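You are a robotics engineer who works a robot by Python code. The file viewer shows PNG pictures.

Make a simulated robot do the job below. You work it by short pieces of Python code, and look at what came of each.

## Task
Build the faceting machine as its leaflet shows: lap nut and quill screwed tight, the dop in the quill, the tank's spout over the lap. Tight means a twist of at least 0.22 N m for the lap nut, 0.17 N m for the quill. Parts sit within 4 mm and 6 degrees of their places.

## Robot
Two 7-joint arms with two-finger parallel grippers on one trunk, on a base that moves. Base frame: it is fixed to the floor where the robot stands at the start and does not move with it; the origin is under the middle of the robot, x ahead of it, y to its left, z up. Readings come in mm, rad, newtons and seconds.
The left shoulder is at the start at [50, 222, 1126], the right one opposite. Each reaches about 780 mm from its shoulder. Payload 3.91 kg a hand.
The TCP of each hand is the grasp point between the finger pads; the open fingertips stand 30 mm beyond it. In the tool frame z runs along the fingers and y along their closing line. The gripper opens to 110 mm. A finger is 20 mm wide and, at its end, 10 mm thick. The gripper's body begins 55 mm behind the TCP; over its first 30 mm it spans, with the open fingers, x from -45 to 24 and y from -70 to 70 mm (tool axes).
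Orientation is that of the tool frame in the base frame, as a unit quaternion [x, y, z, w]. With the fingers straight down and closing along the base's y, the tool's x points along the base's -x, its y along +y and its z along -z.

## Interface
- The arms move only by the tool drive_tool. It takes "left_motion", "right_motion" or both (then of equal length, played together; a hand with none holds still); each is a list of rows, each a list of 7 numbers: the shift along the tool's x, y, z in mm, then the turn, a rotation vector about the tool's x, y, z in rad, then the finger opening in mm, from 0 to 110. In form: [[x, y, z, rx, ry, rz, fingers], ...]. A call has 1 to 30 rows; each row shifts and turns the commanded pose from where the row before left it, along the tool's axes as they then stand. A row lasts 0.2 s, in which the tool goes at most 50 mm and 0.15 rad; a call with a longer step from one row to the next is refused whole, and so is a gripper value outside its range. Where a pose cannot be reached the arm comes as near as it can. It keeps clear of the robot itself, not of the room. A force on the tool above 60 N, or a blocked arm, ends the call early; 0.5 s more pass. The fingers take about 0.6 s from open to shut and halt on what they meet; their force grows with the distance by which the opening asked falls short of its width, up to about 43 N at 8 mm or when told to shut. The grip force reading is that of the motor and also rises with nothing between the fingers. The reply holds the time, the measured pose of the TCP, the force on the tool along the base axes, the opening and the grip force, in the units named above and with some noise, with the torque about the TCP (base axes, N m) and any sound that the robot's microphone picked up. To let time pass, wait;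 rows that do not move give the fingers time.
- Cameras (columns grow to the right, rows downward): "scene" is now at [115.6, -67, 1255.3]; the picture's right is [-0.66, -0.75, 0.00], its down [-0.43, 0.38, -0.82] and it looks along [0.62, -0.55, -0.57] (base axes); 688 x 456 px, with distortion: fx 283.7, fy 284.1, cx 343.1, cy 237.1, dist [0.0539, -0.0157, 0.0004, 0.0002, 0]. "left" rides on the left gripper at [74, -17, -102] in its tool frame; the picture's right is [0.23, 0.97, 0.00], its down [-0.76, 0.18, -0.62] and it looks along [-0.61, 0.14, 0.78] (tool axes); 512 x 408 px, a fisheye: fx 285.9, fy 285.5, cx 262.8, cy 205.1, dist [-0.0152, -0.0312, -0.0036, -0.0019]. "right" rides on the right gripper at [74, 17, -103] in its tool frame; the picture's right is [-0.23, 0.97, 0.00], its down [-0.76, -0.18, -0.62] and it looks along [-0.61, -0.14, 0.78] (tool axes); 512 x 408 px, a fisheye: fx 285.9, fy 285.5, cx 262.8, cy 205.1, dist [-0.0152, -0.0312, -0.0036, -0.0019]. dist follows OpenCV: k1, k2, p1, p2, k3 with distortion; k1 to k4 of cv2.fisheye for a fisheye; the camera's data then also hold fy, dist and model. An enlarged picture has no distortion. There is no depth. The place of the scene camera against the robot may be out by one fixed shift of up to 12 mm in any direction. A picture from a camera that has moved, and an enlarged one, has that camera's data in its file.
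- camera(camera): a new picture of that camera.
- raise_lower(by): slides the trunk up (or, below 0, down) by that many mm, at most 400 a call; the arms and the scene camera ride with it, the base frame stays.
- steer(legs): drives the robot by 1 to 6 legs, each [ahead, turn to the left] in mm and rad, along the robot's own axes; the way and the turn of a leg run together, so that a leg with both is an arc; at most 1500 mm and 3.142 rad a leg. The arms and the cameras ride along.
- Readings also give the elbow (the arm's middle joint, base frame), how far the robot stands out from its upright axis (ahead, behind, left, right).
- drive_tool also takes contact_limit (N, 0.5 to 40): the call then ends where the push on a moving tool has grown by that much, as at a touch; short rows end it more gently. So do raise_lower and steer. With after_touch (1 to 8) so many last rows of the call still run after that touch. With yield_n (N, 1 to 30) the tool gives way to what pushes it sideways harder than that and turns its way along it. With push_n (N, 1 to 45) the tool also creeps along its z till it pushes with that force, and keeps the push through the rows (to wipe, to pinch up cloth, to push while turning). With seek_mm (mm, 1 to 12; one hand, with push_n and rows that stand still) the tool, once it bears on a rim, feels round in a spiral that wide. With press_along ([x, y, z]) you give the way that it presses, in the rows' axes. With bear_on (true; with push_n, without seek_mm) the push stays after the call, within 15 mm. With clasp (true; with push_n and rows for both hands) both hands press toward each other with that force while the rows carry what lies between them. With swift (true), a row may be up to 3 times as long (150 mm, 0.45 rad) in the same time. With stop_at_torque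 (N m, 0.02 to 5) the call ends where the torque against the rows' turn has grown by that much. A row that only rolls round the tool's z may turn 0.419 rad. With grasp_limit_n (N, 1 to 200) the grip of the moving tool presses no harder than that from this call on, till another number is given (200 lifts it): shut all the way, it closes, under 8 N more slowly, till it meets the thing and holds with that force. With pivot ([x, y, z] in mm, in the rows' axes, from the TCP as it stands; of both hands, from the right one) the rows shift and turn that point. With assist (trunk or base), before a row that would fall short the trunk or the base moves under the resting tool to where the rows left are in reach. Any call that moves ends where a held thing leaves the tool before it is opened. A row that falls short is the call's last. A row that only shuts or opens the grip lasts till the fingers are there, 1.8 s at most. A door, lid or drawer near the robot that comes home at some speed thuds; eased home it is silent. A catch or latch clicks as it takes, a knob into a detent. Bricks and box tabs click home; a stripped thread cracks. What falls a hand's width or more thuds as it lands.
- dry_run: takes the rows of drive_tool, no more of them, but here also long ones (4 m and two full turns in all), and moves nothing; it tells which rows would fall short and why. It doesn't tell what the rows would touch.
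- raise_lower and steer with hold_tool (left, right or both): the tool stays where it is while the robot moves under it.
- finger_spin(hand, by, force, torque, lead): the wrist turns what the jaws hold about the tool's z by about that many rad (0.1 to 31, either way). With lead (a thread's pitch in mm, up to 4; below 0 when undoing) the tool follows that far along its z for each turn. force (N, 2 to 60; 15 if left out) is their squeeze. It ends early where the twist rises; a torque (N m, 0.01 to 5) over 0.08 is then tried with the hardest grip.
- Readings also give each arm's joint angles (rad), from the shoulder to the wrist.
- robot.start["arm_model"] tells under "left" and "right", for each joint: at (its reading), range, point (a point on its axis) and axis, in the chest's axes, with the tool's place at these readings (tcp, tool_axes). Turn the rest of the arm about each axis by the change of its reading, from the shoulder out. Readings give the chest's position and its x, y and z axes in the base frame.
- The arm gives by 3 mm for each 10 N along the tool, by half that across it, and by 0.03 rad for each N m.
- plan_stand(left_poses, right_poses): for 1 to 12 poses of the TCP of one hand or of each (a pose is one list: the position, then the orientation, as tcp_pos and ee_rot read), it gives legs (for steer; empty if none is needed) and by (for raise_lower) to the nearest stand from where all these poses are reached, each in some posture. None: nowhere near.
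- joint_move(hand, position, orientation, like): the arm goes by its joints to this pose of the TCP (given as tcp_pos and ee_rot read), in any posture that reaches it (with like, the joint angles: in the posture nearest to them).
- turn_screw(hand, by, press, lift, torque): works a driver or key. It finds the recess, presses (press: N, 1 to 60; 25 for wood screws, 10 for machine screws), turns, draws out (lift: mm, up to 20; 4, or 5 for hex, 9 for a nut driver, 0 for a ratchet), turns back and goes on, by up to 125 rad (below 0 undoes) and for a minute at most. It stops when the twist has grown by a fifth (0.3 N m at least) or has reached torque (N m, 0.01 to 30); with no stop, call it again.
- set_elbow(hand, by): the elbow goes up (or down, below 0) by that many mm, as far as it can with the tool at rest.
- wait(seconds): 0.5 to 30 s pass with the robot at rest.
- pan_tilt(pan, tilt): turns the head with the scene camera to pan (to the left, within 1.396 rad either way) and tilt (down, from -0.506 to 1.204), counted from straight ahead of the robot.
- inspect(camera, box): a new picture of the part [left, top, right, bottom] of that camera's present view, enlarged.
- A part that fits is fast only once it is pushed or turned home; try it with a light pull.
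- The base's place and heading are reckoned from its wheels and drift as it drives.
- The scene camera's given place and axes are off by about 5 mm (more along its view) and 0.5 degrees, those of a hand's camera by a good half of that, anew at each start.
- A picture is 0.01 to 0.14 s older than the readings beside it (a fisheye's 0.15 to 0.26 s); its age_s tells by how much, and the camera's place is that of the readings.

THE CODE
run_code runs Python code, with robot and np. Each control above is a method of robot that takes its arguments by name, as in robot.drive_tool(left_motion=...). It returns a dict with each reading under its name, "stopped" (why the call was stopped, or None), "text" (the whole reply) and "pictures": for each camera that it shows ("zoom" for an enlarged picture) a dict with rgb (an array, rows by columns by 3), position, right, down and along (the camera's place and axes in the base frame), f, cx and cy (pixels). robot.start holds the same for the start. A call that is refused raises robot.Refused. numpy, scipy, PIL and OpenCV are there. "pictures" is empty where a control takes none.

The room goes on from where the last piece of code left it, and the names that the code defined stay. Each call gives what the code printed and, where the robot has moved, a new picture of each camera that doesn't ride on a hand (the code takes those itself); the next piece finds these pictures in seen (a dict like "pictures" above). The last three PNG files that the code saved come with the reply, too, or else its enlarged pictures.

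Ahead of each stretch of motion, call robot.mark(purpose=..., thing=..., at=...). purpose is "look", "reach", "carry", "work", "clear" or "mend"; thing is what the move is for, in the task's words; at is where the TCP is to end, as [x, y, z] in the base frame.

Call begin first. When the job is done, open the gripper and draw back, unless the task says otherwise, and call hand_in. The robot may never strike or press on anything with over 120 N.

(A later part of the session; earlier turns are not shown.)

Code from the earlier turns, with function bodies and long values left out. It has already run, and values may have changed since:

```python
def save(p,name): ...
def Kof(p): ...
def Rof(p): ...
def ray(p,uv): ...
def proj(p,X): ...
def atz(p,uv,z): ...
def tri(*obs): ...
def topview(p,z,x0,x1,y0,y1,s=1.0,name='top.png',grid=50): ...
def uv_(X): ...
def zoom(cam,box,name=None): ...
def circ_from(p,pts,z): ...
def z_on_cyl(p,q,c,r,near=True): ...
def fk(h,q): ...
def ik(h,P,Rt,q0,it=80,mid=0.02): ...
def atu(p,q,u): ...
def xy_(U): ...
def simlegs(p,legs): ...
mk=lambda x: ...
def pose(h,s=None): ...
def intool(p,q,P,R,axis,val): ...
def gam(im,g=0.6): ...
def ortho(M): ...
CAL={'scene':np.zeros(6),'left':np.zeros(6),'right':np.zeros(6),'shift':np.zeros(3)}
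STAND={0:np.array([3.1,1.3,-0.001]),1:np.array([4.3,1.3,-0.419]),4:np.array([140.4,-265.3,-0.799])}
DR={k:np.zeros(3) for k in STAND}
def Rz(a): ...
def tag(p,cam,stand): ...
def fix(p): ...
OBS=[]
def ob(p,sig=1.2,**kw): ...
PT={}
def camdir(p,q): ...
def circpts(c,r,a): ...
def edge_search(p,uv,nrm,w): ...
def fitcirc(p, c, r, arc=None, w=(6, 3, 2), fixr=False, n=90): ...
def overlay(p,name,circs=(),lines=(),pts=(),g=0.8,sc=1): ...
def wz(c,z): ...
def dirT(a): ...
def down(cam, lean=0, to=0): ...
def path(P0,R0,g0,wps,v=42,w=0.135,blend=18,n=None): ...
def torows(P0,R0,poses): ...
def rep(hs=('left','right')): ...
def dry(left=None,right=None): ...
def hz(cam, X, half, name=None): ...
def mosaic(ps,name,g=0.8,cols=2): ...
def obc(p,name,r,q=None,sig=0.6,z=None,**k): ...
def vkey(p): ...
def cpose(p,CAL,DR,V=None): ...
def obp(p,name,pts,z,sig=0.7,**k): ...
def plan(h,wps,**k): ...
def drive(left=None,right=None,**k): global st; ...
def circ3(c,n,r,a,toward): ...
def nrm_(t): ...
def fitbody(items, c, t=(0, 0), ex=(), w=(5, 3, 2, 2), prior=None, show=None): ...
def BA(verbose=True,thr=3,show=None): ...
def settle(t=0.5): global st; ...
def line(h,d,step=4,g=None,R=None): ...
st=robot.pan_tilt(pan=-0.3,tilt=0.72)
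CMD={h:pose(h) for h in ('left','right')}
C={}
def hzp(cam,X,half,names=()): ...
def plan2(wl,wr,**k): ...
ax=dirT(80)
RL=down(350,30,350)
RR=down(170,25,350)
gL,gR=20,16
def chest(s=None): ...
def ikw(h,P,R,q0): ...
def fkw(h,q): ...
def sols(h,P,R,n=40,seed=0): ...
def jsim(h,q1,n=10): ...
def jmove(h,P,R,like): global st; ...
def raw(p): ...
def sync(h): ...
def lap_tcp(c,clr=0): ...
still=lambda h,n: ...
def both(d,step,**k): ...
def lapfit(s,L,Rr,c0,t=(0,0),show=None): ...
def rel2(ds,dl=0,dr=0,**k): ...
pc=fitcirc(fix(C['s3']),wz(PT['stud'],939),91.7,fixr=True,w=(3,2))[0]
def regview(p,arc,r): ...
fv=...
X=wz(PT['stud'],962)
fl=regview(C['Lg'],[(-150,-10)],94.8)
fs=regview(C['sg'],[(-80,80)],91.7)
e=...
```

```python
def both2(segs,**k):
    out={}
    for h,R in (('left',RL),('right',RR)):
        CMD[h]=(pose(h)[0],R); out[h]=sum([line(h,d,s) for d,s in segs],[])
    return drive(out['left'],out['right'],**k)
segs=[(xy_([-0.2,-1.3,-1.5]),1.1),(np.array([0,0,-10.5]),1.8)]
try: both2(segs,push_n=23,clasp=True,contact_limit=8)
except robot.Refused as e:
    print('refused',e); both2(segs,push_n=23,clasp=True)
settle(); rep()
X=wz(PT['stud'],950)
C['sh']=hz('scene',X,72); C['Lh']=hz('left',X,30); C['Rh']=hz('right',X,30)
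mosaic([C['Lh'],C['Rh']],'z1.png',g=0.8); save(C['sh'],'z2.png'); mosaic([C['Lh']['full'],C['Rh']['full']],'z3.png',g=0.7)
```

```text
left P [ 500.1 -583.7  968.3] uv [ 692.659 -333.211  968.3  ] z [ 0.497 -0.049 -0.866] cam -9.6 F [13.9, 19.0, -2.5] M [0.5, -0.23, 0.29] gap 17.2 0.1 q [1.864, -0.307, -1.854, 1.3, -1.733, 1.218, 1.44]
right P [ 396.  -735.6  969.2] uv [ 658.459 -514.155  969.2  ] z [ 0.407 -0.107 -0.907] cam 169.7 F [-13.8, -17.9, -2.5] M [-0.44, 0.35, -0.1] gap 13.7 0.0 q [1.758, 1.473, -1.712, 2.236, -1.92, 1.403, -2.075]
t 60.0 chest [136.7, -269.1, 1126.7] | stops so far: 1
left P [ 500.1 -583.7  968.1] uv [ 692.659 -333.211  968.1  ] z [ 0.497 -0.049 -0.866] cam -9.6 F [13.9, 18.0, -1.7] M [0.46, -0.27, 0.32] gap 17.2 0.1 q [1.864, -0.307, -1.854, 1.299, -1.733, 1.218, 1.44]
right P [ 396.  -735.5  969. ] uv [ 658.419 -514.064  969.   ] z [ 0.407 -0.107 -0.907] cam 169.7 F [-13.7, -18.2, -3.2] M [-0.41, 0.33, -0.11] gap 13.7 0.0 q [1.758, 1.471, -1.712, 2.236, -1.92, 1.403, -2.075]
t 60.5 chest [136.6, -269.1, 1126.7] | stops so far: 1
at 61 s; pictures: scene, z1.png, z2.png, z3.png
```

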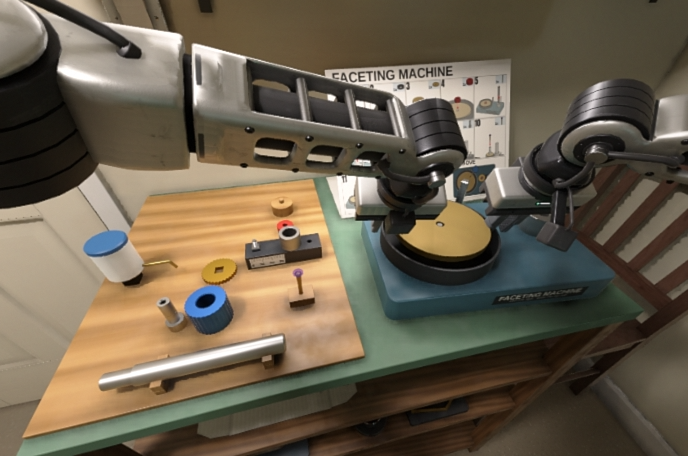

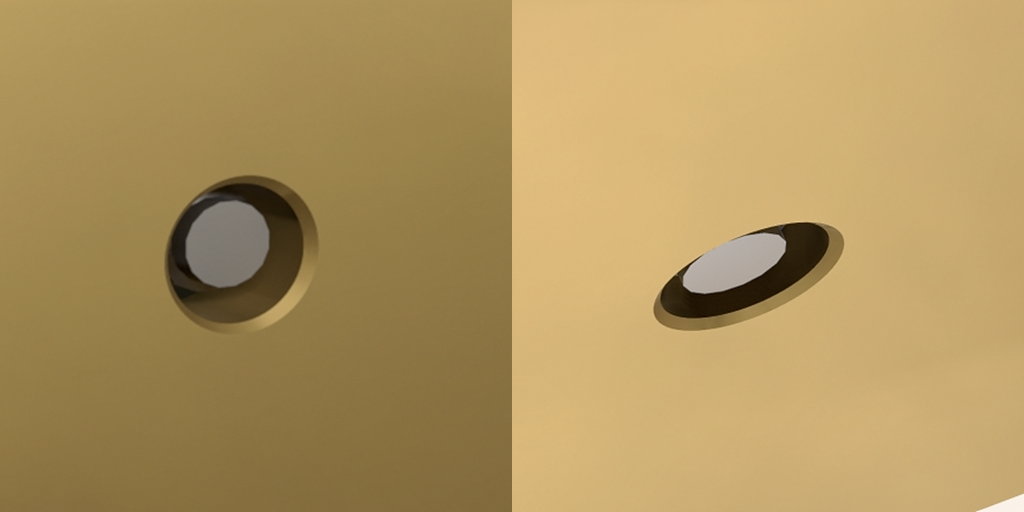

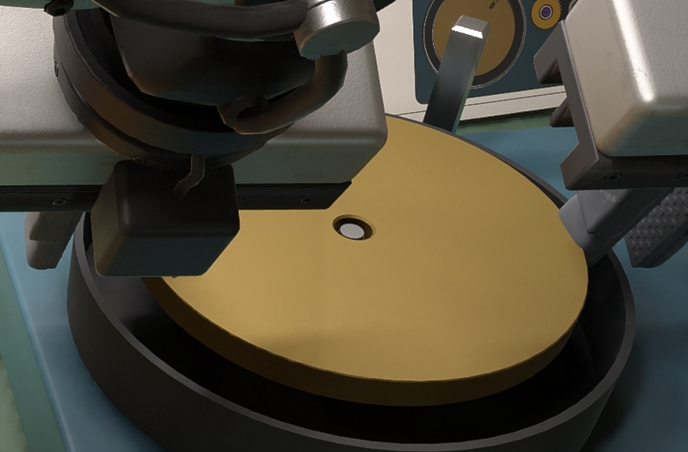

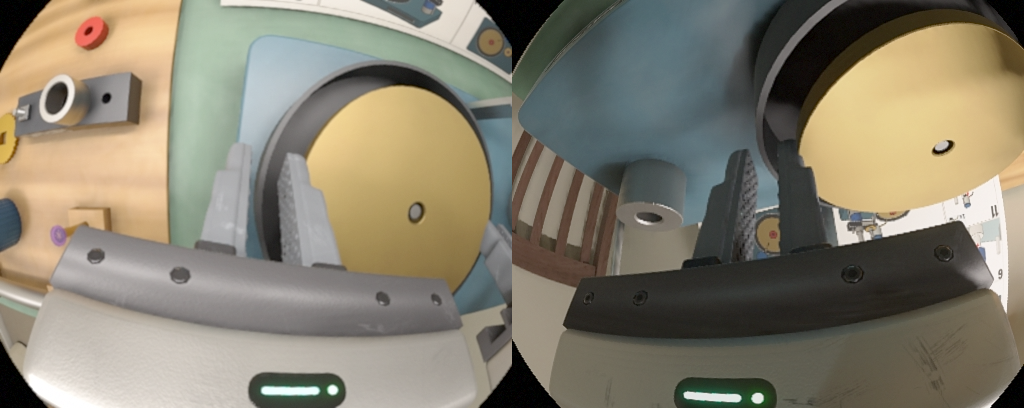

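```python
def reloff(views,X):
    # views: (picture, pixel of the fixed point X, pixel of the held point) -> held minus fixed
    ob_=[]
    for p,qa,qb in views:
        f=fix(p); o,d=ray(f,qa); f['position']=X-d*((X-o)@d); ob_.append((f,qb))
    Y,e=tri(*ob_); return Y-X,e
o_,e=reloff([(C['Lh'],(227.5,243),(242,254.5)),(C['Rh'],(222.5,263.5),(236.5,278.5)),(C['sh'],(352,231.5),(353,227.3))],PT['stud']); print(uv_(o_),e)
assert np.linalg.norm(o_[:2])<1.6
both2([(wz(-o_,-3),1.6),(np.array([0,0,-15.5]),2)],push_n=23,clasp=True,contact_limit=7)
settle(); rep()
X=wz(PT['stud'],938)
C['si']=hz('scene',X,72); C['Li']=hz('left',X,36); C['Ri']=hz('right',X,36)
mosaic([C['Li'],C['Ri']],'z1.png',g=0.8); save(C['si'],'z2.png')
```

```text
[-0.567  0.296  2.308] [0.1, 0.1, 0.1]
left P [ 500.1 -583.9  950.4] uv [ 692.739 -333.394  950.4  ] z [ 0.501 -0.048 -0.864] cam -9.4 F [14.5, 19.0, -1.1] M [0.45, -0.25, 0.27] gap 16.9 0.1 q [1.831, -0.318, -1.885, 1.293, -1.763, 1.196, 1.461]
right P [ 395.5 -734.6  949.2] uv [ 657.599 -513.441  949.2  ] z [ 0.405 -0.107 -0.908] cam 169.7 F [-13.8, -18.6, -2.1] M [-0.43, 0.28, -0.15] gap 13.7 0.1 q [1.714, 1.47, -1.737, 2.234, -1.97, 1.356, -2.054]
t 62.8 chest [136.5, -269.0, 1126.8] | stops so far: 1
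left P [ 500.1 -583.9  950.4] uv [ 692.739 -333.394  950.4  ] z [ 0.501 -0.048 -0.864] cam -9.4 F [13.8, 19.2, -2.4] M [0.45, -0.28, 0.33] gap 16.9 0.1 q [1.831, -0.318, -1.885, 1.293, -1.763, 1.196, 1.461]
right P [ 395.6 -734.6  949.2] uv [ 657.69 -513.4   949.2 ] z [ 0.405 -0.107 -0.908] cam 169.7 F [-13.5, -19.0, -1.9] M [-0.41, 0.31, -0.1] gap 13.7 0.1 q [1.714, 1.47, -1.737, 2.234, -1.97, 1.358, -2.054]
t 63.3 chest [136.5, -269.0, 1126.7] | stops so far: 1
at 63 s; pictures: scene, z1.png, z2.png
```

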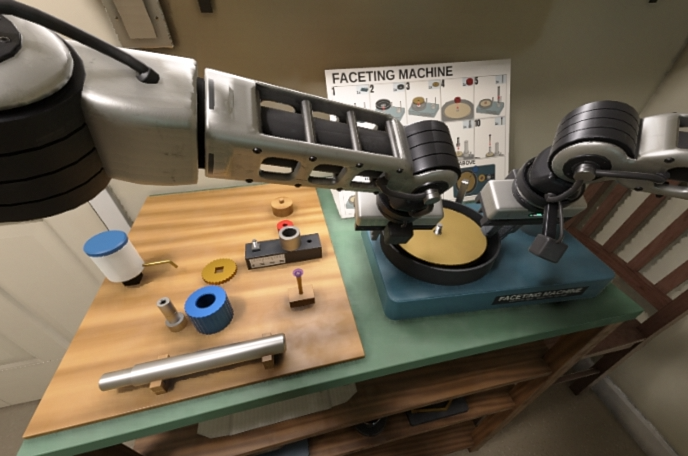

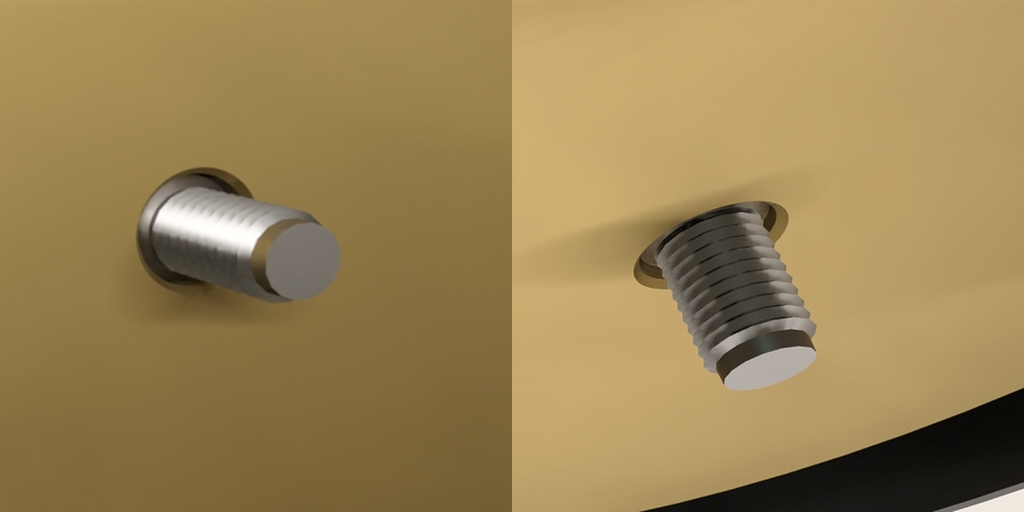

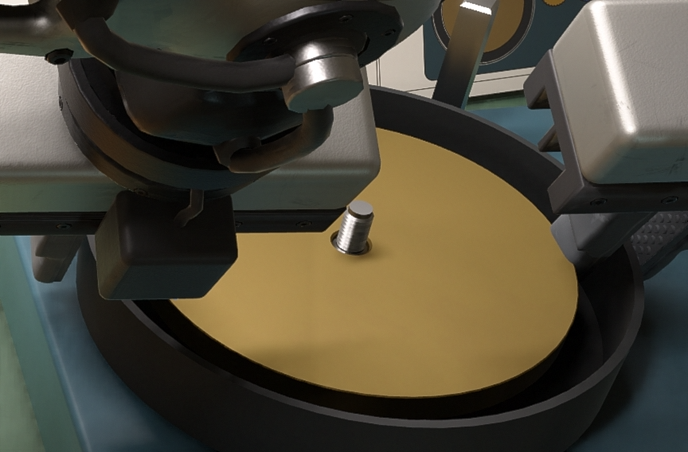

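```python
both2([(np.array([0,0,-2.4]),0.8)],push_n=18,clasp=True,contact_limit=6)
robot.mark(purpose='clear',thing='lap',at=list(pose('right')[0]-6*ax+[0,0,60]))
for h,R in (('left',RL),('right',RR)): CMD[h]=(pose(h)[0],R)
drive(line('left',ax*6+[0,0,0.5],2.2),line('right',-ax*6+[0,0,0.5],2.2)); settle(); rep()
for h in CMD: print(h,(pose(h)[0]-PT['stud'])@ax)
C['sj']=hz('scene',X,72,'z2.png'); C['Lj']=hz('left',X,36); C['Rj']=hz('right',X,36); mosaic([C['Lj']['full'],C['Rj']['full']],'z3.png',g=0.7)
```

```text
left P [ 500.6 -583.3  948.7] uv [ 692.956 -332.644  948.7  ] z [ 0.5   -0.061 -0.864] cam -9.5 F [11.6, 13.5, 4.1] M [0.24, -0.21, 0.27] gap 17.8 0.1 q [1.831, -0.309, -1.885, 1.306, -1.77, 1.183, 1.468]
right P [ 396.2 -736.1  949.6] uv [ 658.843 -514.532  949.6  ] z [ 0.412 -0.1   -0.906] cam 169.7 F [-10.0, -15.0, 2.4] M [-0.21, 0.28, -0.09] gap 14.2 0.1 q [1.709, 1.478, -1.735, 2.234, -1.97, 1.344, -2.063]
t 64.3 chest [136.3, -268.7, 1126.9] | stops so far: 1
err [-3.731 -2.091 -0.5  ] [ 0.007 -0.013  0.016]
err [ 3.031  3.291 -0.6  ] [-0.014  0.006 -0.008]
left P [ 500.2 -580.4  948.7] uv [ 691.423 -330.149  948.7  ] z [ 0.501 -0.069 -0.863] cam -9.5 F [7.7, 6.8, 1.0] M [0.09, -0.18, 0.19] gap 18.7 0.0 q [1.833, -0.295, -1.883, 1.325, -1.775, 1.175, 1.473]
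right P [ 395.9 -737.8  949.5] uv [ 659.252 -516.209  949.5  ] z [ 0.416 -0.091 -0.905] cam 170.0 F [-3.1, -7.5, -1.6] M [-0.14, 0.15, -0.05] gap 15.5 0.1 q [1.709, 1.491, -1.731, 2.234, -1.963, 1.332, -2.079]
t 65.1 chest [136.9, -269.0, 1126.6] | stops so far: 1
left P [ 500.3 -580.4  948.6] uv [ 691.514 -330.109  948.6  ] z [ 0.499 -0.072 -0.863] cam -9.6 F [7.0, 6.9, 0.8] M [0.1, -0.16, 0.17] gap 18.7 0.1 q [1.831, -0.295, -1.883, 1.326, -1.775, 1.173, 1.47]
right P [ 395.8 -737.9  949.6] uv [ 659.201 -516.341  949.6  ] z [ 0.415 -0.088 -0.905] cam 170.0 F [-3.5, -8.5, -1.2] M [-0.16, 0.12, -0.06] gap 15.5 0.1 q [1.709, 1.492, -1.731, 2.234, -1.963, 1.328, -2.08]
t 65.6 chest [136.8, -268.9, 1126.7] | stops so far: 1
left 95.8593575790142
right -93.15448707833907
at 66 s; pictures: scene, z2.png, z3.png
```

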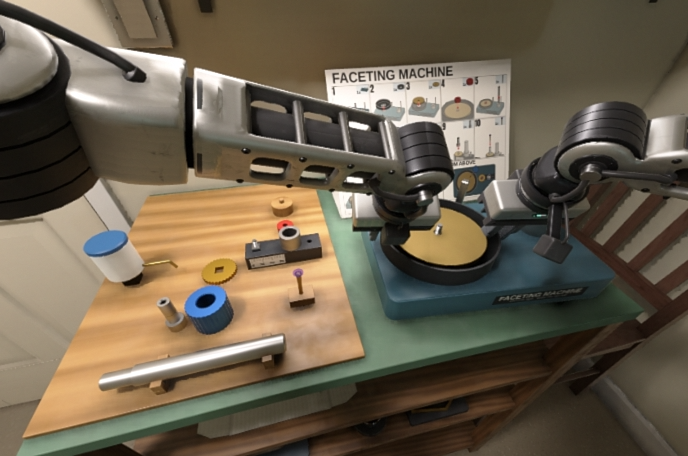

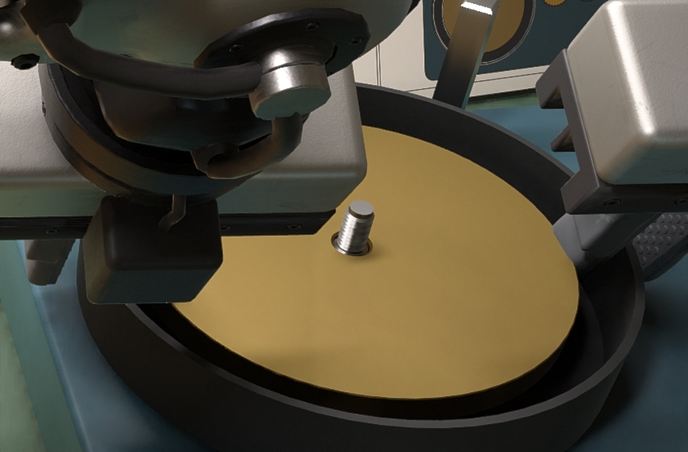

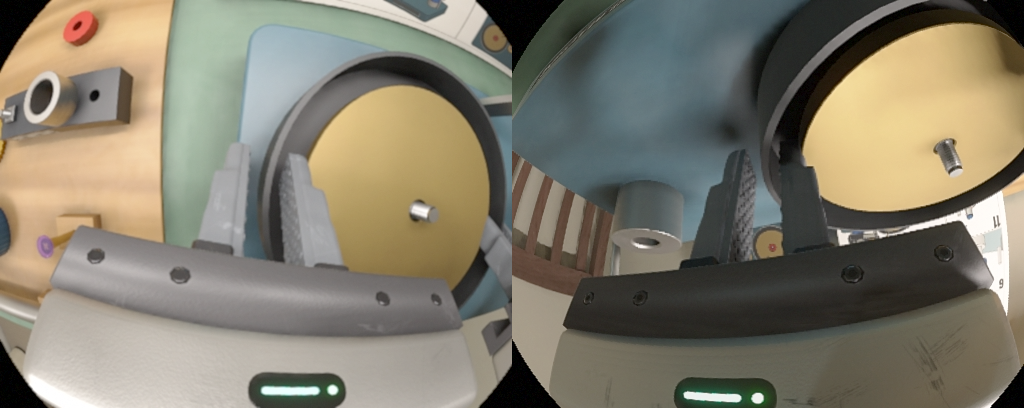

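```python
drive(line('left',ax*7.5,4),line('right',-ax*7.5,4)); settle(); rep()
for h in CMD: print(h,(pose(h)[0]-PT['stud'])@ax)
n0=atz(fix(tag(seen['scene'],'scene',5)),(285,225),876); print(uv_(n0))
C['ns']=hz('scene',n0,57); C['nL']=hz('left',n0,25)
save(C['ns'],'z1.png'); save(C['nL'],'z2.png')
```

```text
err [-9.794 -6.329 -2.9  ] [-0.001  0.002 -0.001]
err [3.094 5.429 0.9  ] [-0.003 -0.003 -0.   ]
left P [ 498.3 -578.4  946.3] uv [ 688.879 -329.083  946.3  ] z [ 0.492 -0.089 -0.866] cam -10.0 F [-0.3, 0.1, -0.7] M [-0.01, -0.03, 0.01] gap 19.7 0.1 q [1.831, -0.274, -1.881, 1.356, -1.778, 1.159, 1.473]
right P [ 391.8 -741.9  951. ] uv [ 657.148 -521.612  951.   ] z [ 0.42  -0.075 -0.904] cam 170.0 F [-0.1, 0.8, 0.2] M [-0.03, 0.01, -0.02] gap 16.1 0.0 q [1.705, 1.515, -1.728, 2.234, -1.955, 1.312, -2.108]
t 66.5 chest [136.4, -268.9, 1126.7] | stops so far: 1
left P [ 498.9 -577.9  948.6] uv [ 689.227 -328.384  948.6  ] z [ 0.49  -0.09  -0.867] cam -10.1 F [-0.2, 0.3, 0.9] M [0.02, 0.03, -0.03] gap 19.7 0.1 q [1.831, -0.271, -1.881, 1.36, -1.777, 1.159, 1.471]
right P [ 391.7 -741.8  951.1] uv [ 657.016 -521.561  951.1  ] z [ 0.42  -0.075 -0.904] cam 170.0 F [-0.2, -0.9, 0.8] M [0.0, -0.01, -0.02] gap 16.1 0.1 q [1.707, 1.515, -1.728, 2.234, -1.955, 1.312, -2.108]
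t 67.0 chest [136.4, -268.8, 1126.8] | stops so far: 1
left 97.16154967708964
right -98.67441513605665
[ 826.437 -172.2    876.   ]
at 67 s; pictures: scene, z1.png, z2.png
```

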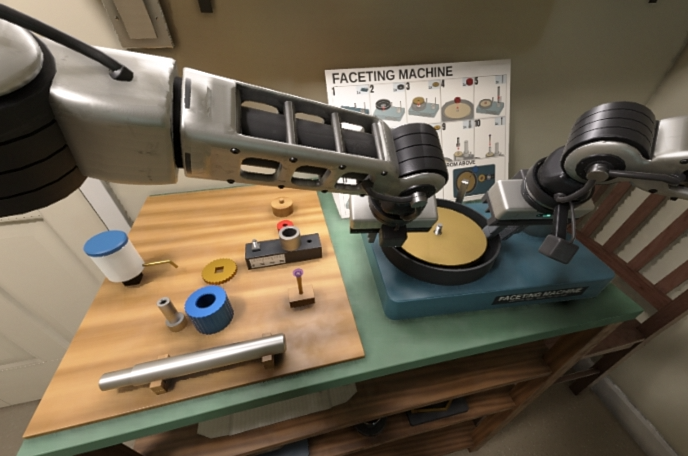

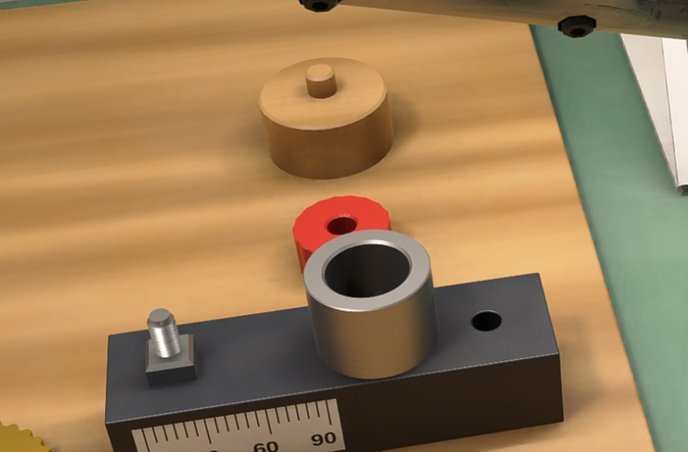

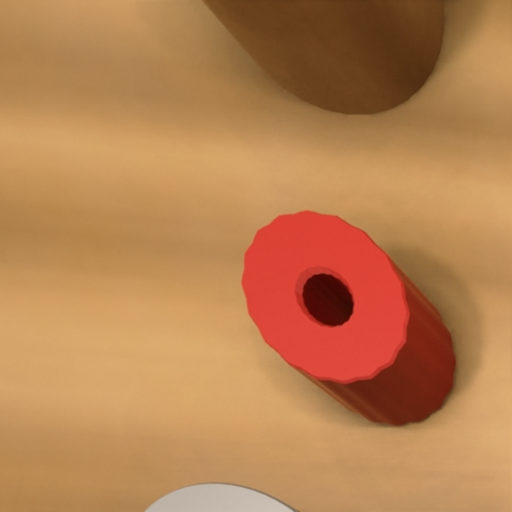

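```python
ob(C['ns'],nut=(342,224),hhole=(486.5,321),hstud=(161,315.5),bush=(367.5,269)); ob(C['nL'],nut=(324.5,296))
BA(False,show=['nut','hhole'])
f=fix(C['nL']); c,r,e=fitcirc(f,PT['nut'],17,w=(8,4,2)); print('nut r',r,'bottom',z_on_cyl(f,(440,408),c,r))
sync('left');sync('right')
Rn=down(180); Gn=wz(PT['nut'],890.5)
PL=CMD['left'][0];PR=CMD['right'][0]
park=xy_([520,130,1090])
rl,rr=plan2([(PL+[0,0,55],RL,gL,25),(xy_([660,-260,1060]),None),(park,down(300),gL)],
            [(PR+1.5*ax+[0,0,55],RR,gR,20),(xy_([690,-450,1030]),None,gR,25),(wz(Gn,1000),Rn,56),(wz(Gn,930),Rn,56,28)])
r=dry(rl,rr)
if 'every row' in r['text']:
    robot.mark(purpose='reach',thing='lap nut',at=list(Gn))
    drive(rl,rr); settle()
    C['nR']=hz('right',PT['nut'],50,'z1.png'); C['lapok']=hz('scene',X,72,'z2.png')
```

```text
rms 0.5290695428148735
hhole [ 606.242 -501.035  887.766] [ 756.579 -214.831  887.766] [0.7 0.5 0.7]
nut [ 693.612 -491.946  874.75 ] [ 832.912 -171.363  874.75 ] [1.4 0.7 1.4]
nut r 16.620609546360356 bottom [ 677.757 -498.033  859.067]
DRY 18 every row is in reach
err [-0.066 -0.035  1.4  ] [-0.005 -0.003 -0.002]
err [ 1.488  0.646 -1.8  ] [ 0.002  0.002 -0.001]
left P [ 528.3  -90.2 1091.4] uv [ 519.954  129.942 1091.4  ] z [ 0.005 -0.004 -1.   ] cam -60.1 F [0.0, -0.5, -0.1] M [-0.01, 0.0, -0.01] gap 19.7 0.0 q [2.094, 1.281, -1.562, 2.15, -1.15, 1.902, -0.192]
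right P [ 695.1 -491.3  928.2] uv [ 834.015 -170.173  928.2  ] z [-0.002  0.002 -1.   ] cam 179.9 F [-0.2, -0.2, -0.7] M [0.03, -0.02, -0.03] gap 56.3 0.1 q [1.567, -0.133, -1.62, 0.407, -1.527, 1.548, -2.515]
t 71.0 chest [136.4, -268.9, 1126.4] | stops so far: 1
at 72 s; pictures: scene, z1.png, z2.png
```

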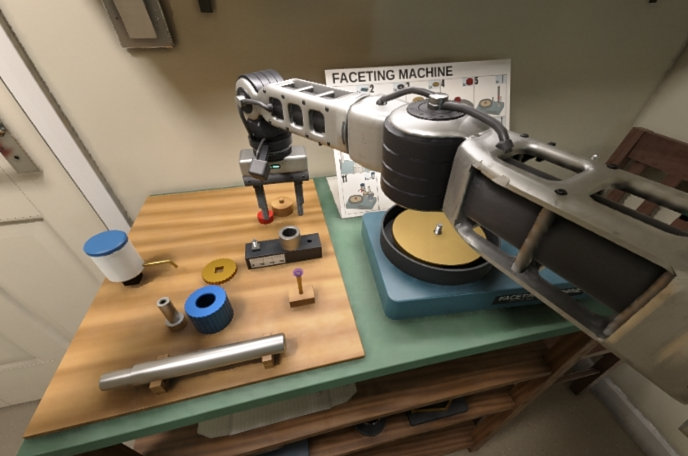

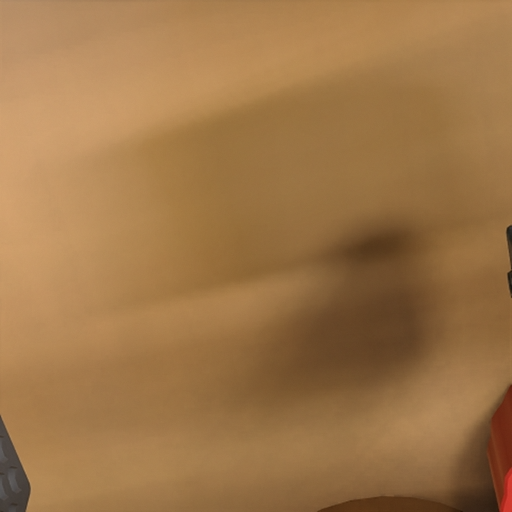

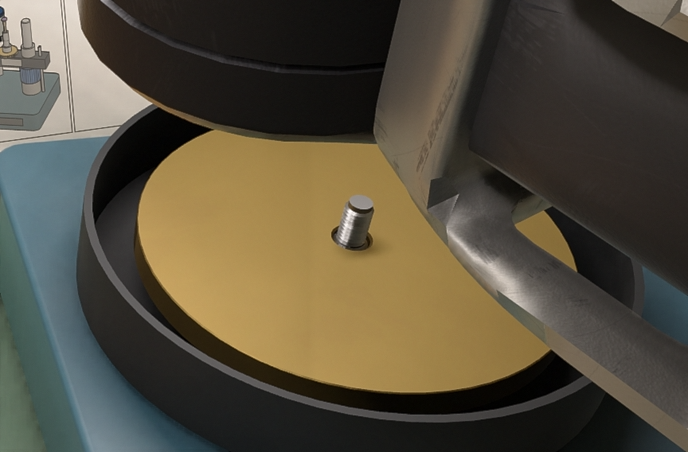

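```python
s6=tag(seen['scene'],'scene',5); n1=atz(fix(s6),(265,214),875); print(uv_(n1)); print(st['text'][-300:])
C['nR']=hz('right',n1,50,'z1.png'); C['ns2']=hz('scene',n1,57,'z2.png'); save(C['nR']['full'],'r.png')
```

```text
[ 875.848 -132.05   875.   ]
21.5]
trunk travel left (down, up): [-368.0, 114.0]
robot x, y, heading: [136.0, -270.4, -0.331]
stands out: [646.0, 293.0, 564.0, 293.0]
chest position: [136.4, -268.8, 1126.4]
chest axes: [[0.947, -0.3211, 0.0], [0.3211, 0.947, 0.0], [0.0, 0.0, 1.0]]
head pan, tilt: [-0.298, 0.723]
stops so far: 1
at 72 s; pictures: z1.png, z2.png, r.png
```

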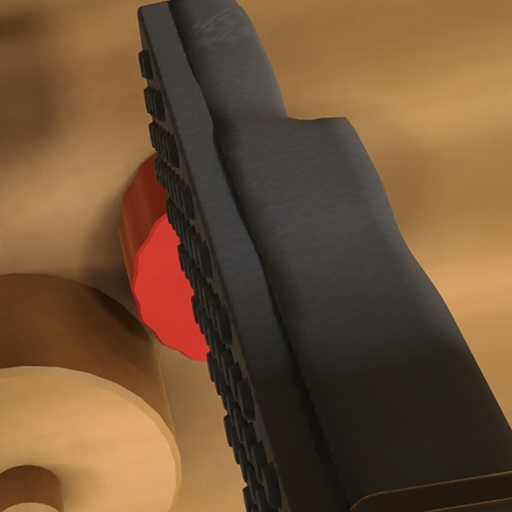

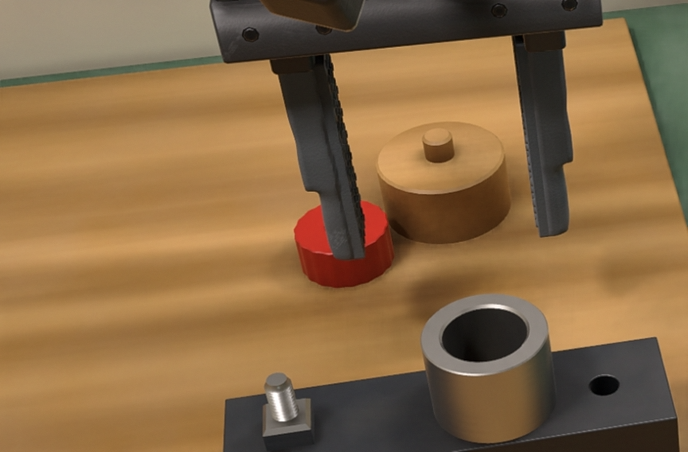

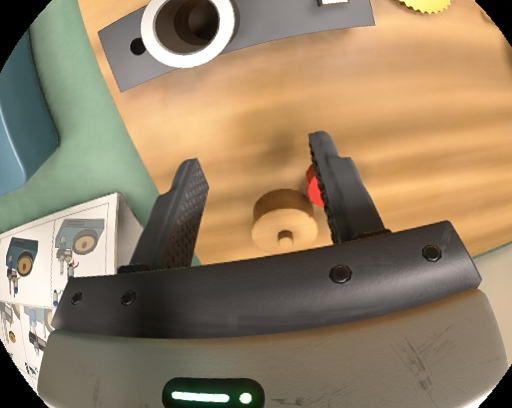

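```python
f=fix(C['ns2']); c,r,e=fitcirc(f,atz(f,(341,229),875),16.6,arc=[(-150,-25),(40,120)],fixr=True,w=(5,3,2)); n1=c; print(uv_(n1),e)
robot.mark(purpose='mend',thing='lap nut',at=list(wz(n1,890.5)))
st=robot.steer(legs=[[0,0.44]],hold_tool='right'); rep(); print(st['robot x, y, heading'])
st=robot.pan_tilt(pan=-0.85,tilt=0.68); settle()
STAND[6]=np.array(st['robot x, y, heading']); DR[6]=np.zeros(3); REF=6
sync('left');sync('right')
```

```text
[ 875.796 -131.766  875.   ] 0.24292220183280427
left P [ 414.4   59.6 1090.4] uv [ 355.416  221.268 1090.4  ] z [-0.002 -0.004 -1.   ] cam -34.4 F [0.4, -0.2, 0.4] M [0.01, -0.01, 0.02] gap 19.7 0.0 q [2.082, 1.279, -1.552, 2.147, -1.15, 1.909, -0.185]
right P [ 693.7 -491.2  929.8] uv [ 832.693 -170.645  929.8  ] z [ 0.  0. -1.] cam -179.7 F [0.6, -0.3, -0.9] M [0.03, 0.02, -0.01] gap 56.3 0.0 q [1.587, 0.789, -1.62, 1.346, -1.552, 1.536, -2.065]
t 76.3 chest [136.4, -268.8, 1126.4] | stops so far: 1
[138.4, -269.2, 0.114]
at 78 s; pictures: scene
```

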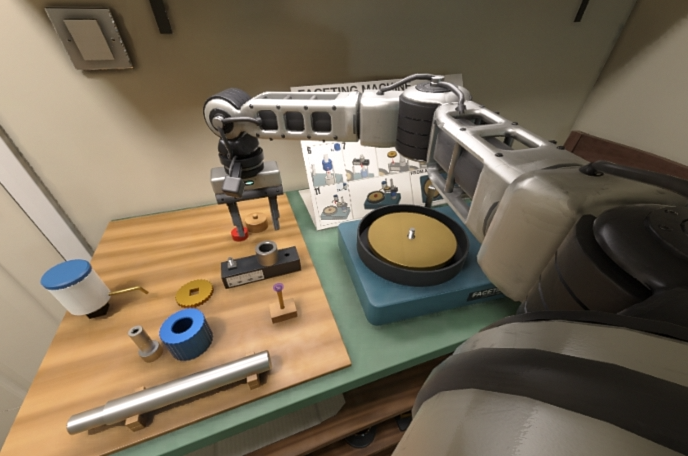

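```python
E={}
E['s1']=hz('scene',(PT['bush']+PT['gear']+PT['gem'])/3,72); E['s2']=hz('scene',PT['stud'],62)
Rn=down(150)
rows=plan('right',[(wz(n1,930),Rn,52,25),(wz(n1,920),Rn,52,15)]); dry(right=rows)
drive(right=rows); settle()
E['n']=hz('right',n1,48,'z2.png'); E['s3']=hz('scene',n1,57)
mosaic([E['s1'],E['s2'],E['s3']],'z1.png'); save(E['n']['full'],'r.png')
```

```text
DRY 7 every row is in reach
err [-0.101 -0.055 -1.6  ] [ 0.005  0.002 -0.   ]
right P [ 748.7 -473.   918.4] uv [ 875.725 -131.858  918.4  ] z [-0.004  0.004 -1.   ] cam 150.0 F [1.0, -0.1, -0.3] M [-0.01, 0.01, -0.01] gap 53.6 0.0 q [1.557, 0.564, -1.611, 0.955, -1.548, 1.524, -1.698]
t 79.8 chest [136.5, -268.8, 1126.4] | stops so far: 1
at 80 s; pictures: scene, z2.png, z1.png, r.png
```

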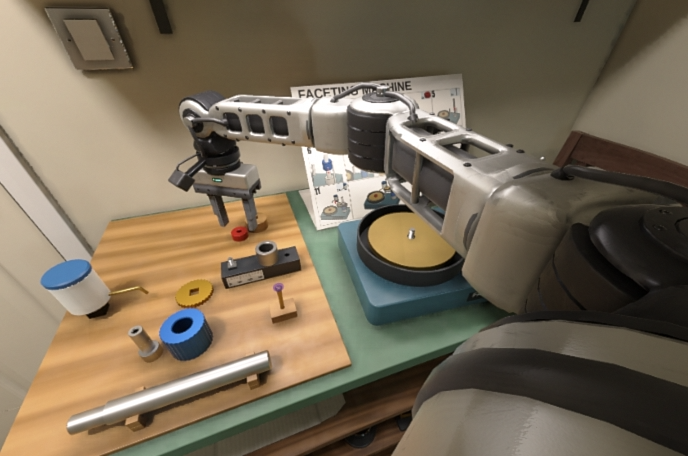

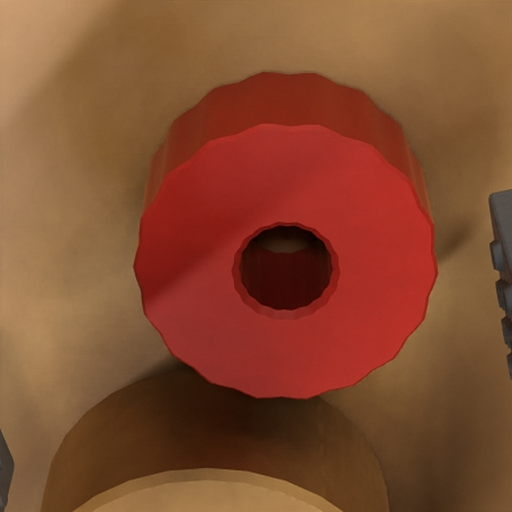

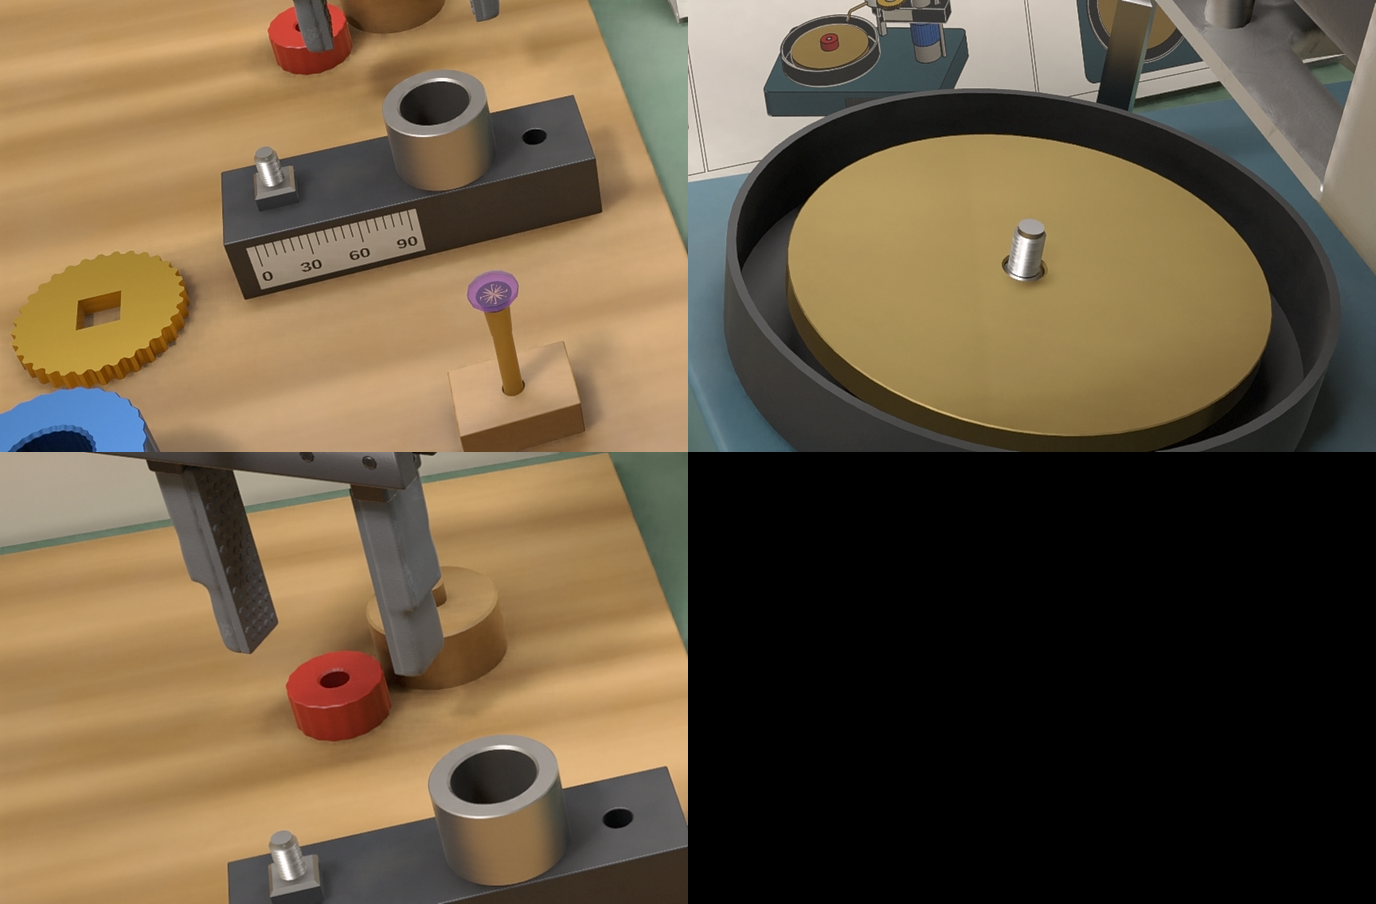

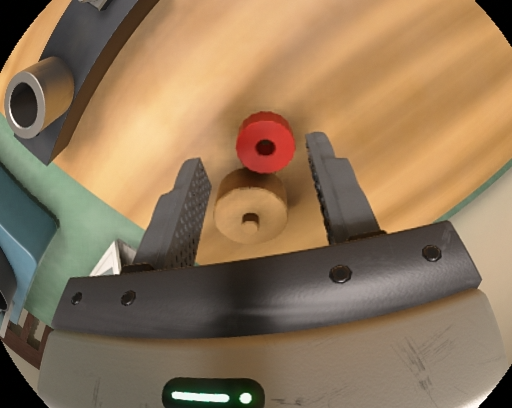

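```python
ob(E['s1'],hstud=(265,153),bush=(436,102.5),hhole=(534,136),hFL=(224,244),hBL=(222,173),hBR=(574,96),hFR=(596,157),g1=(121,290),g2=(120,319),g3=(77,330),g4=(77,300))
ob(E['s2'],stud=(343.5,226)); ob(E['s3'],nut2=(334.5,225.5),hstud=(283,385.5),hhole=(618,366),bush=(494,323))
obp(E['n'],'nut2',[(232,272),(286,222),(340,272),(286,321)],875)
ob(E['n']['full'],sig=0.7,hBR=(47,165),bush=(24.5,104))
BA(False,show=['nut2','stud','hhole','sock','gear']); print(DR, CAL)
f=fix(E['n']); c,r,e=fitcirc(f,PT['nut2'],17,w=(8,4,3)); print('nut r',r,uv_(c),'bottom',z_on_cyl(f,(290,73),c,r))
P,R=pose('right'); cn=atz(raw(E['n']),proj(f,c)[0],PT['nut2'][2]); print('in tool',R.T@(cn-P),R.T@(PT['nut2']-P), 'cmd',CMD['right'][0]-P)
```

```text
nut2 [ 751.976 -471.8    875.   ] [ 878.241 -129.441  875.   ] 5.96 0.32
rms 0.5260210137213213
gear [ 655.194 -342.748  865.722] [737.721 -50.225 865.722] [1.2 0.9 0.7]
hhole [ 607.11  -499.832  887.538] [ 756.89  -213.381  887.538] [1.1 0.9 0.6]
nut2 [ 752.092 -472.389  874.396] [ 878.585 -129.934  874.396] [0.8 1.  1.5]
sock [ 381.404 -845.618  942.001] [ 689.353 -620.75   942.001] [1.7 1.6 1.1]
stud [ 456.604 -666.     948.64 ] [ 685.945 -426.055  948.64 ] [1.3 1.1 0.5]
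{0: array([-0.565, -2.024,  0.001]), 1: array([-2.163, -2.181,  0.004]), 4: array([-0.174,  0.097, -0.   ]), 5: array([0.373, 0.707, 0.001]), 6: array([0., 0., 0.])} {'scene': array([ -8.688,   8.081, -10.421,   0.005,  -0.005,  -0.006]), 'left': array([-0.871, -3.586,  0.874, -0.005, -0.002,  0.001]), 'right': array([ 3.111, -0.564,  4.401, -0.004, -0.001,  0.002]), 'shift': array([ 0.235, -0.679, -2.283])}
nut r 16.758296964031697 [ 878.414 -129.779  874.396] bottom [ 745.956 -456.547  859.533]
in tool [-1.42   3.202 44.208] [-1.74   3.055 44.207] cmd [0.201 0.055 1.4  ]
at 80 s; pictures: none, as the robot has not moved
```

```python
Gn=wz((cn+PT['nut2'])/2,892)
robot.mark(purpose='reach',thing='lap nut',at=list(Gn))
drive(right=plan('right',[(wz(Gn,910),Rn,48,12),(Gn,Rn,48,15)])); settle()
E['n2']=hz('right',PT['nut2'],52,'z2.png')
def intool_fit(p,X,r,**k):
    P,R=pose('right',p['st']); f=raw(p); c,rr,e=fitcirc(f,X,r,**k)
    # tool pose as given by this picture's own camera reading
    print('circle',uv_(c),round(rr,2),round(e,2),'in tool',R.T@(c-P),'cam in tool',R.T@(f['position']-P)); return c
c=intool_fit(E['n2'],PT['nut2'],16.8,w=(12,5,3)); c=intool_fit(E['n'],PT['nut2'],16.8,w=(12,5,3))
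```

```text
err [ 1.044 -0.083 -1.5  ] [ 0.004 -0.     0.002]
right P [ 753.1 -472.3  890.5] uv [ 879.472 -129.447  890.5  ] z [-0.002  0.004 -1.   ] cam 150.1 F [0.0, -0.4, 0.6] M [-0.02, 0.0, -0.04] gap 48.1 0.2 q [1.508, 0.539, -1.618, 0.909, -1.56, 1.473, -1.723]
t 81.5 chest [136.4, -268.8, 1126.4] | stops so far: 1
circle [ 878.249 -128.659  874.396] 16.64 1.02 in tool [ 1.578  0.29  15.911] cam in tool [ 71.578  19.314 -98.988]
circle [ 878.388 -129.647  874.396] 16.73 0.9 in tool [-1.426  3.206 44.208] cam in tool [ 71.128  18.74  -99.296]
at 82 s; pictures: scene, z2.png
```

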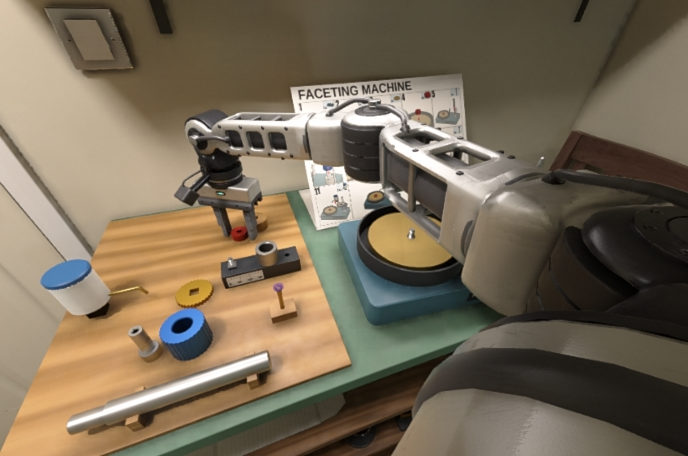

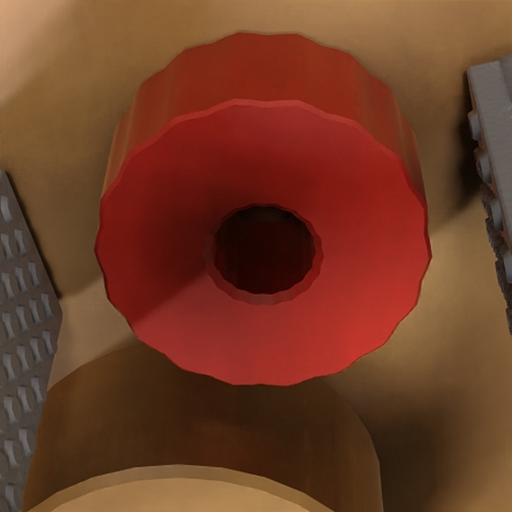

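```python
drive(right=[[1.1,0.2,-0.8,0,0,0,40],[0,0,0,0,0,0,0]],grasp_limit_n=30)
Rs=down(205); S=PT['stud']
robot.mark(purpose='carry',thing='lap nut',at=list(wz(S,980)))
rows=plan('right',[(wz(Gn,975),None,0,30),(xy_([740,-340,1010]),down(195)),(wz(S,1005),Rs,0,30),(wz(S,990),Rs,0,14)]); r=dry(right=rows)
if 'every row' in r['text'] and 28<st['right_finger_gap']<36:
    drive(right=rows); settle()
    E['n3']=hz('right',wz(S,963),62,'z1.png'); E['s4']=hz('scene',wz(S,960),57,'z2.png')
```

```text
err [ 0.433 -1.288 -2.5  ] [ 0.004 -0.     0.002]
right P [ 752.  -472.5  890.3] uv [ 878.545 -130.072  890.3  ] z [-0.002  0.004 -1.   ] cam 150.1 F [0.5, 0.4, 0.1] M [0.01, 0.01, 0.0] gap 33.0 25.3 q [1.508, 0.543, -1.618, 0.918, -1.56, 1.473, -1.716]
t 83.4 chest [136.4, -268.8, 1126.4] | stops so far: 1
DRY 15 every row is in reach
err [-0.304 -0.2   -2.3  ] [ 0.  0. -0.]
right P [ 456.3 -666.2  987.7] uv [ 685.747 -426.361  987.7  ] z [ 0.  0. -1.] cam -155.0 F [0.0, 0.7, -0.2] M [0.0, 0.02, -0.04] gap 33.0 25.6 q [1.758, 1.796, -1.532, 2.164, -1.482, 1.777, -2.674]
t 86.7 chest [136.8, -268.2, 1125.9] | stops so far: 1
at 87 s; pictures: scene, z1.png, z2.png
```

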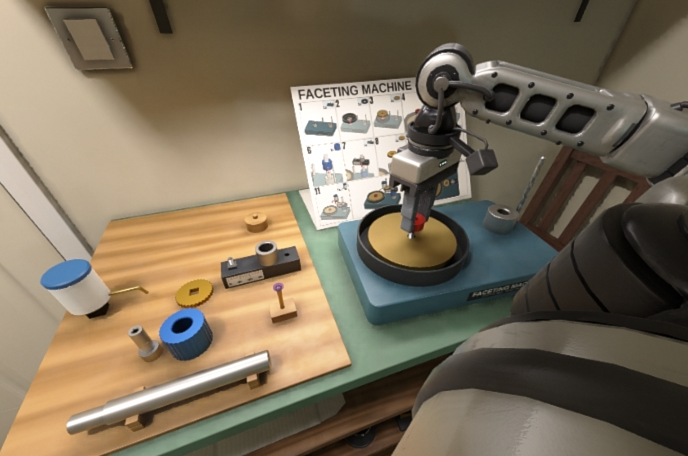

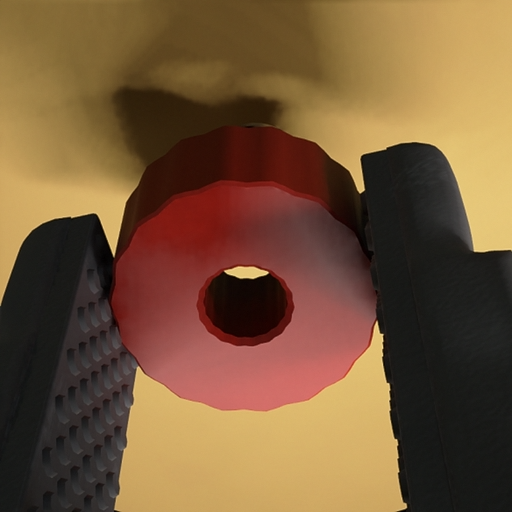

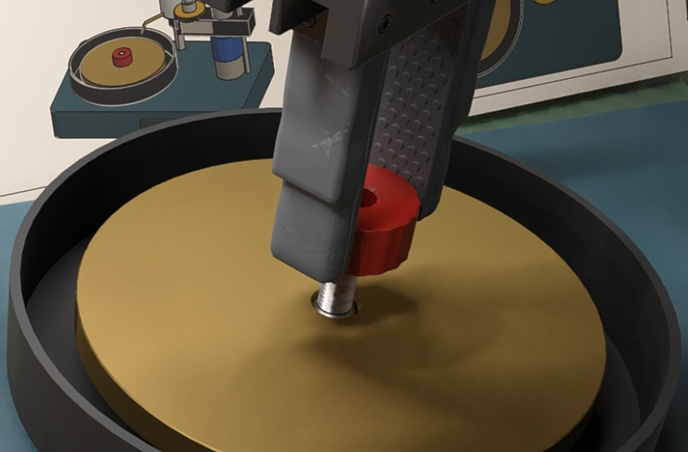

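```python
fs=fix(E['s4']); fr=fix(E['n3']); ff=fix(E['n3']['full'])
f2=fix(E['s2']); lapc,lr,e=fitcirc(f2,wz(S,931.6),76,w=(4,2,2)); print('s2 lap',uv_(lapc),lr,e,'stud',uv_(atz(f2,(343.5,226),S[2])))
ls=fitcirc(fs,lapc,lr,w=(4,2,2),arc=[(-140,130)]); lh=fitcirc(ff,lapc,lr,w=(4,2,2),arc=[(-110,110)]); print('lap scene',uv_(ls[0]),ls[1:],'hand',uv_(lh[0]),lh[1:])
for z in (971,972.5):
    c,r,e=circ_from(fr,[(196,306),(245,265),(294,306),(245,347)],z); c,r,e=fitcirc(fr,c,r,w=(2,2)); c2,r2,e2=fitcirc(fr,c,16.8,w=(5,3)); 
    c3,r3,e3=fitcirc(fs,c,16.8,arc=[(-15,165)],fixr=True,w=(5,3,2))
    print(z,'hand',uv_(c-lh[0]),r,uv_(c2-lh[0]),r2,'scene',uv_(c3-ls[0]),e3,'tool',pose('right')[1].T@(c-pose('right')[0]),'bottom',z_on_cyl(fr,(247,126),c,16.8)[2])
overlay(ff,'r.png',[lh[:2]],sc=2)
E['s5']=hz('scene',PT['sock']+[0,0,45],66,'z2.png')
```

```text
s2 lap [ 686.713 -426.74   931.6  ] 76.08550308889646 0.2790401972789071 stud [ 686.108 -426.211  948.64 ]
lap scene [ 686.27 -426.56  931.6 ] (np.float64(75.89015894933158), 0.26760725005695873) hand [ 687.027 -426.736  931.6  ] (np.float64(76.72205532086927), 0.017201266070275712)
971 hand [-0.255 -0.536 39.4  ] 5.995395068720077 [-0.305 -0.551 39.4  ] 16.63019743646041 scene [-1.49   0.346 39.4  ] 0.2736576522223416 tool [-0.445 -1.258 17.1  ] bottom 955.2061460886417
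972.5 hand [-1.213 -0.692 40.9  ] 5.9183365561109 [-1.349 -0.786 40.9  ] 16.49912532139904 scene [-2.382 -0.602 40.9  ] 0.7073484968105888 tool [ 0.49  -0.994 15.6  ] bottom 957.396109474045
at 87 s; pictures: r.png, z2.png
```

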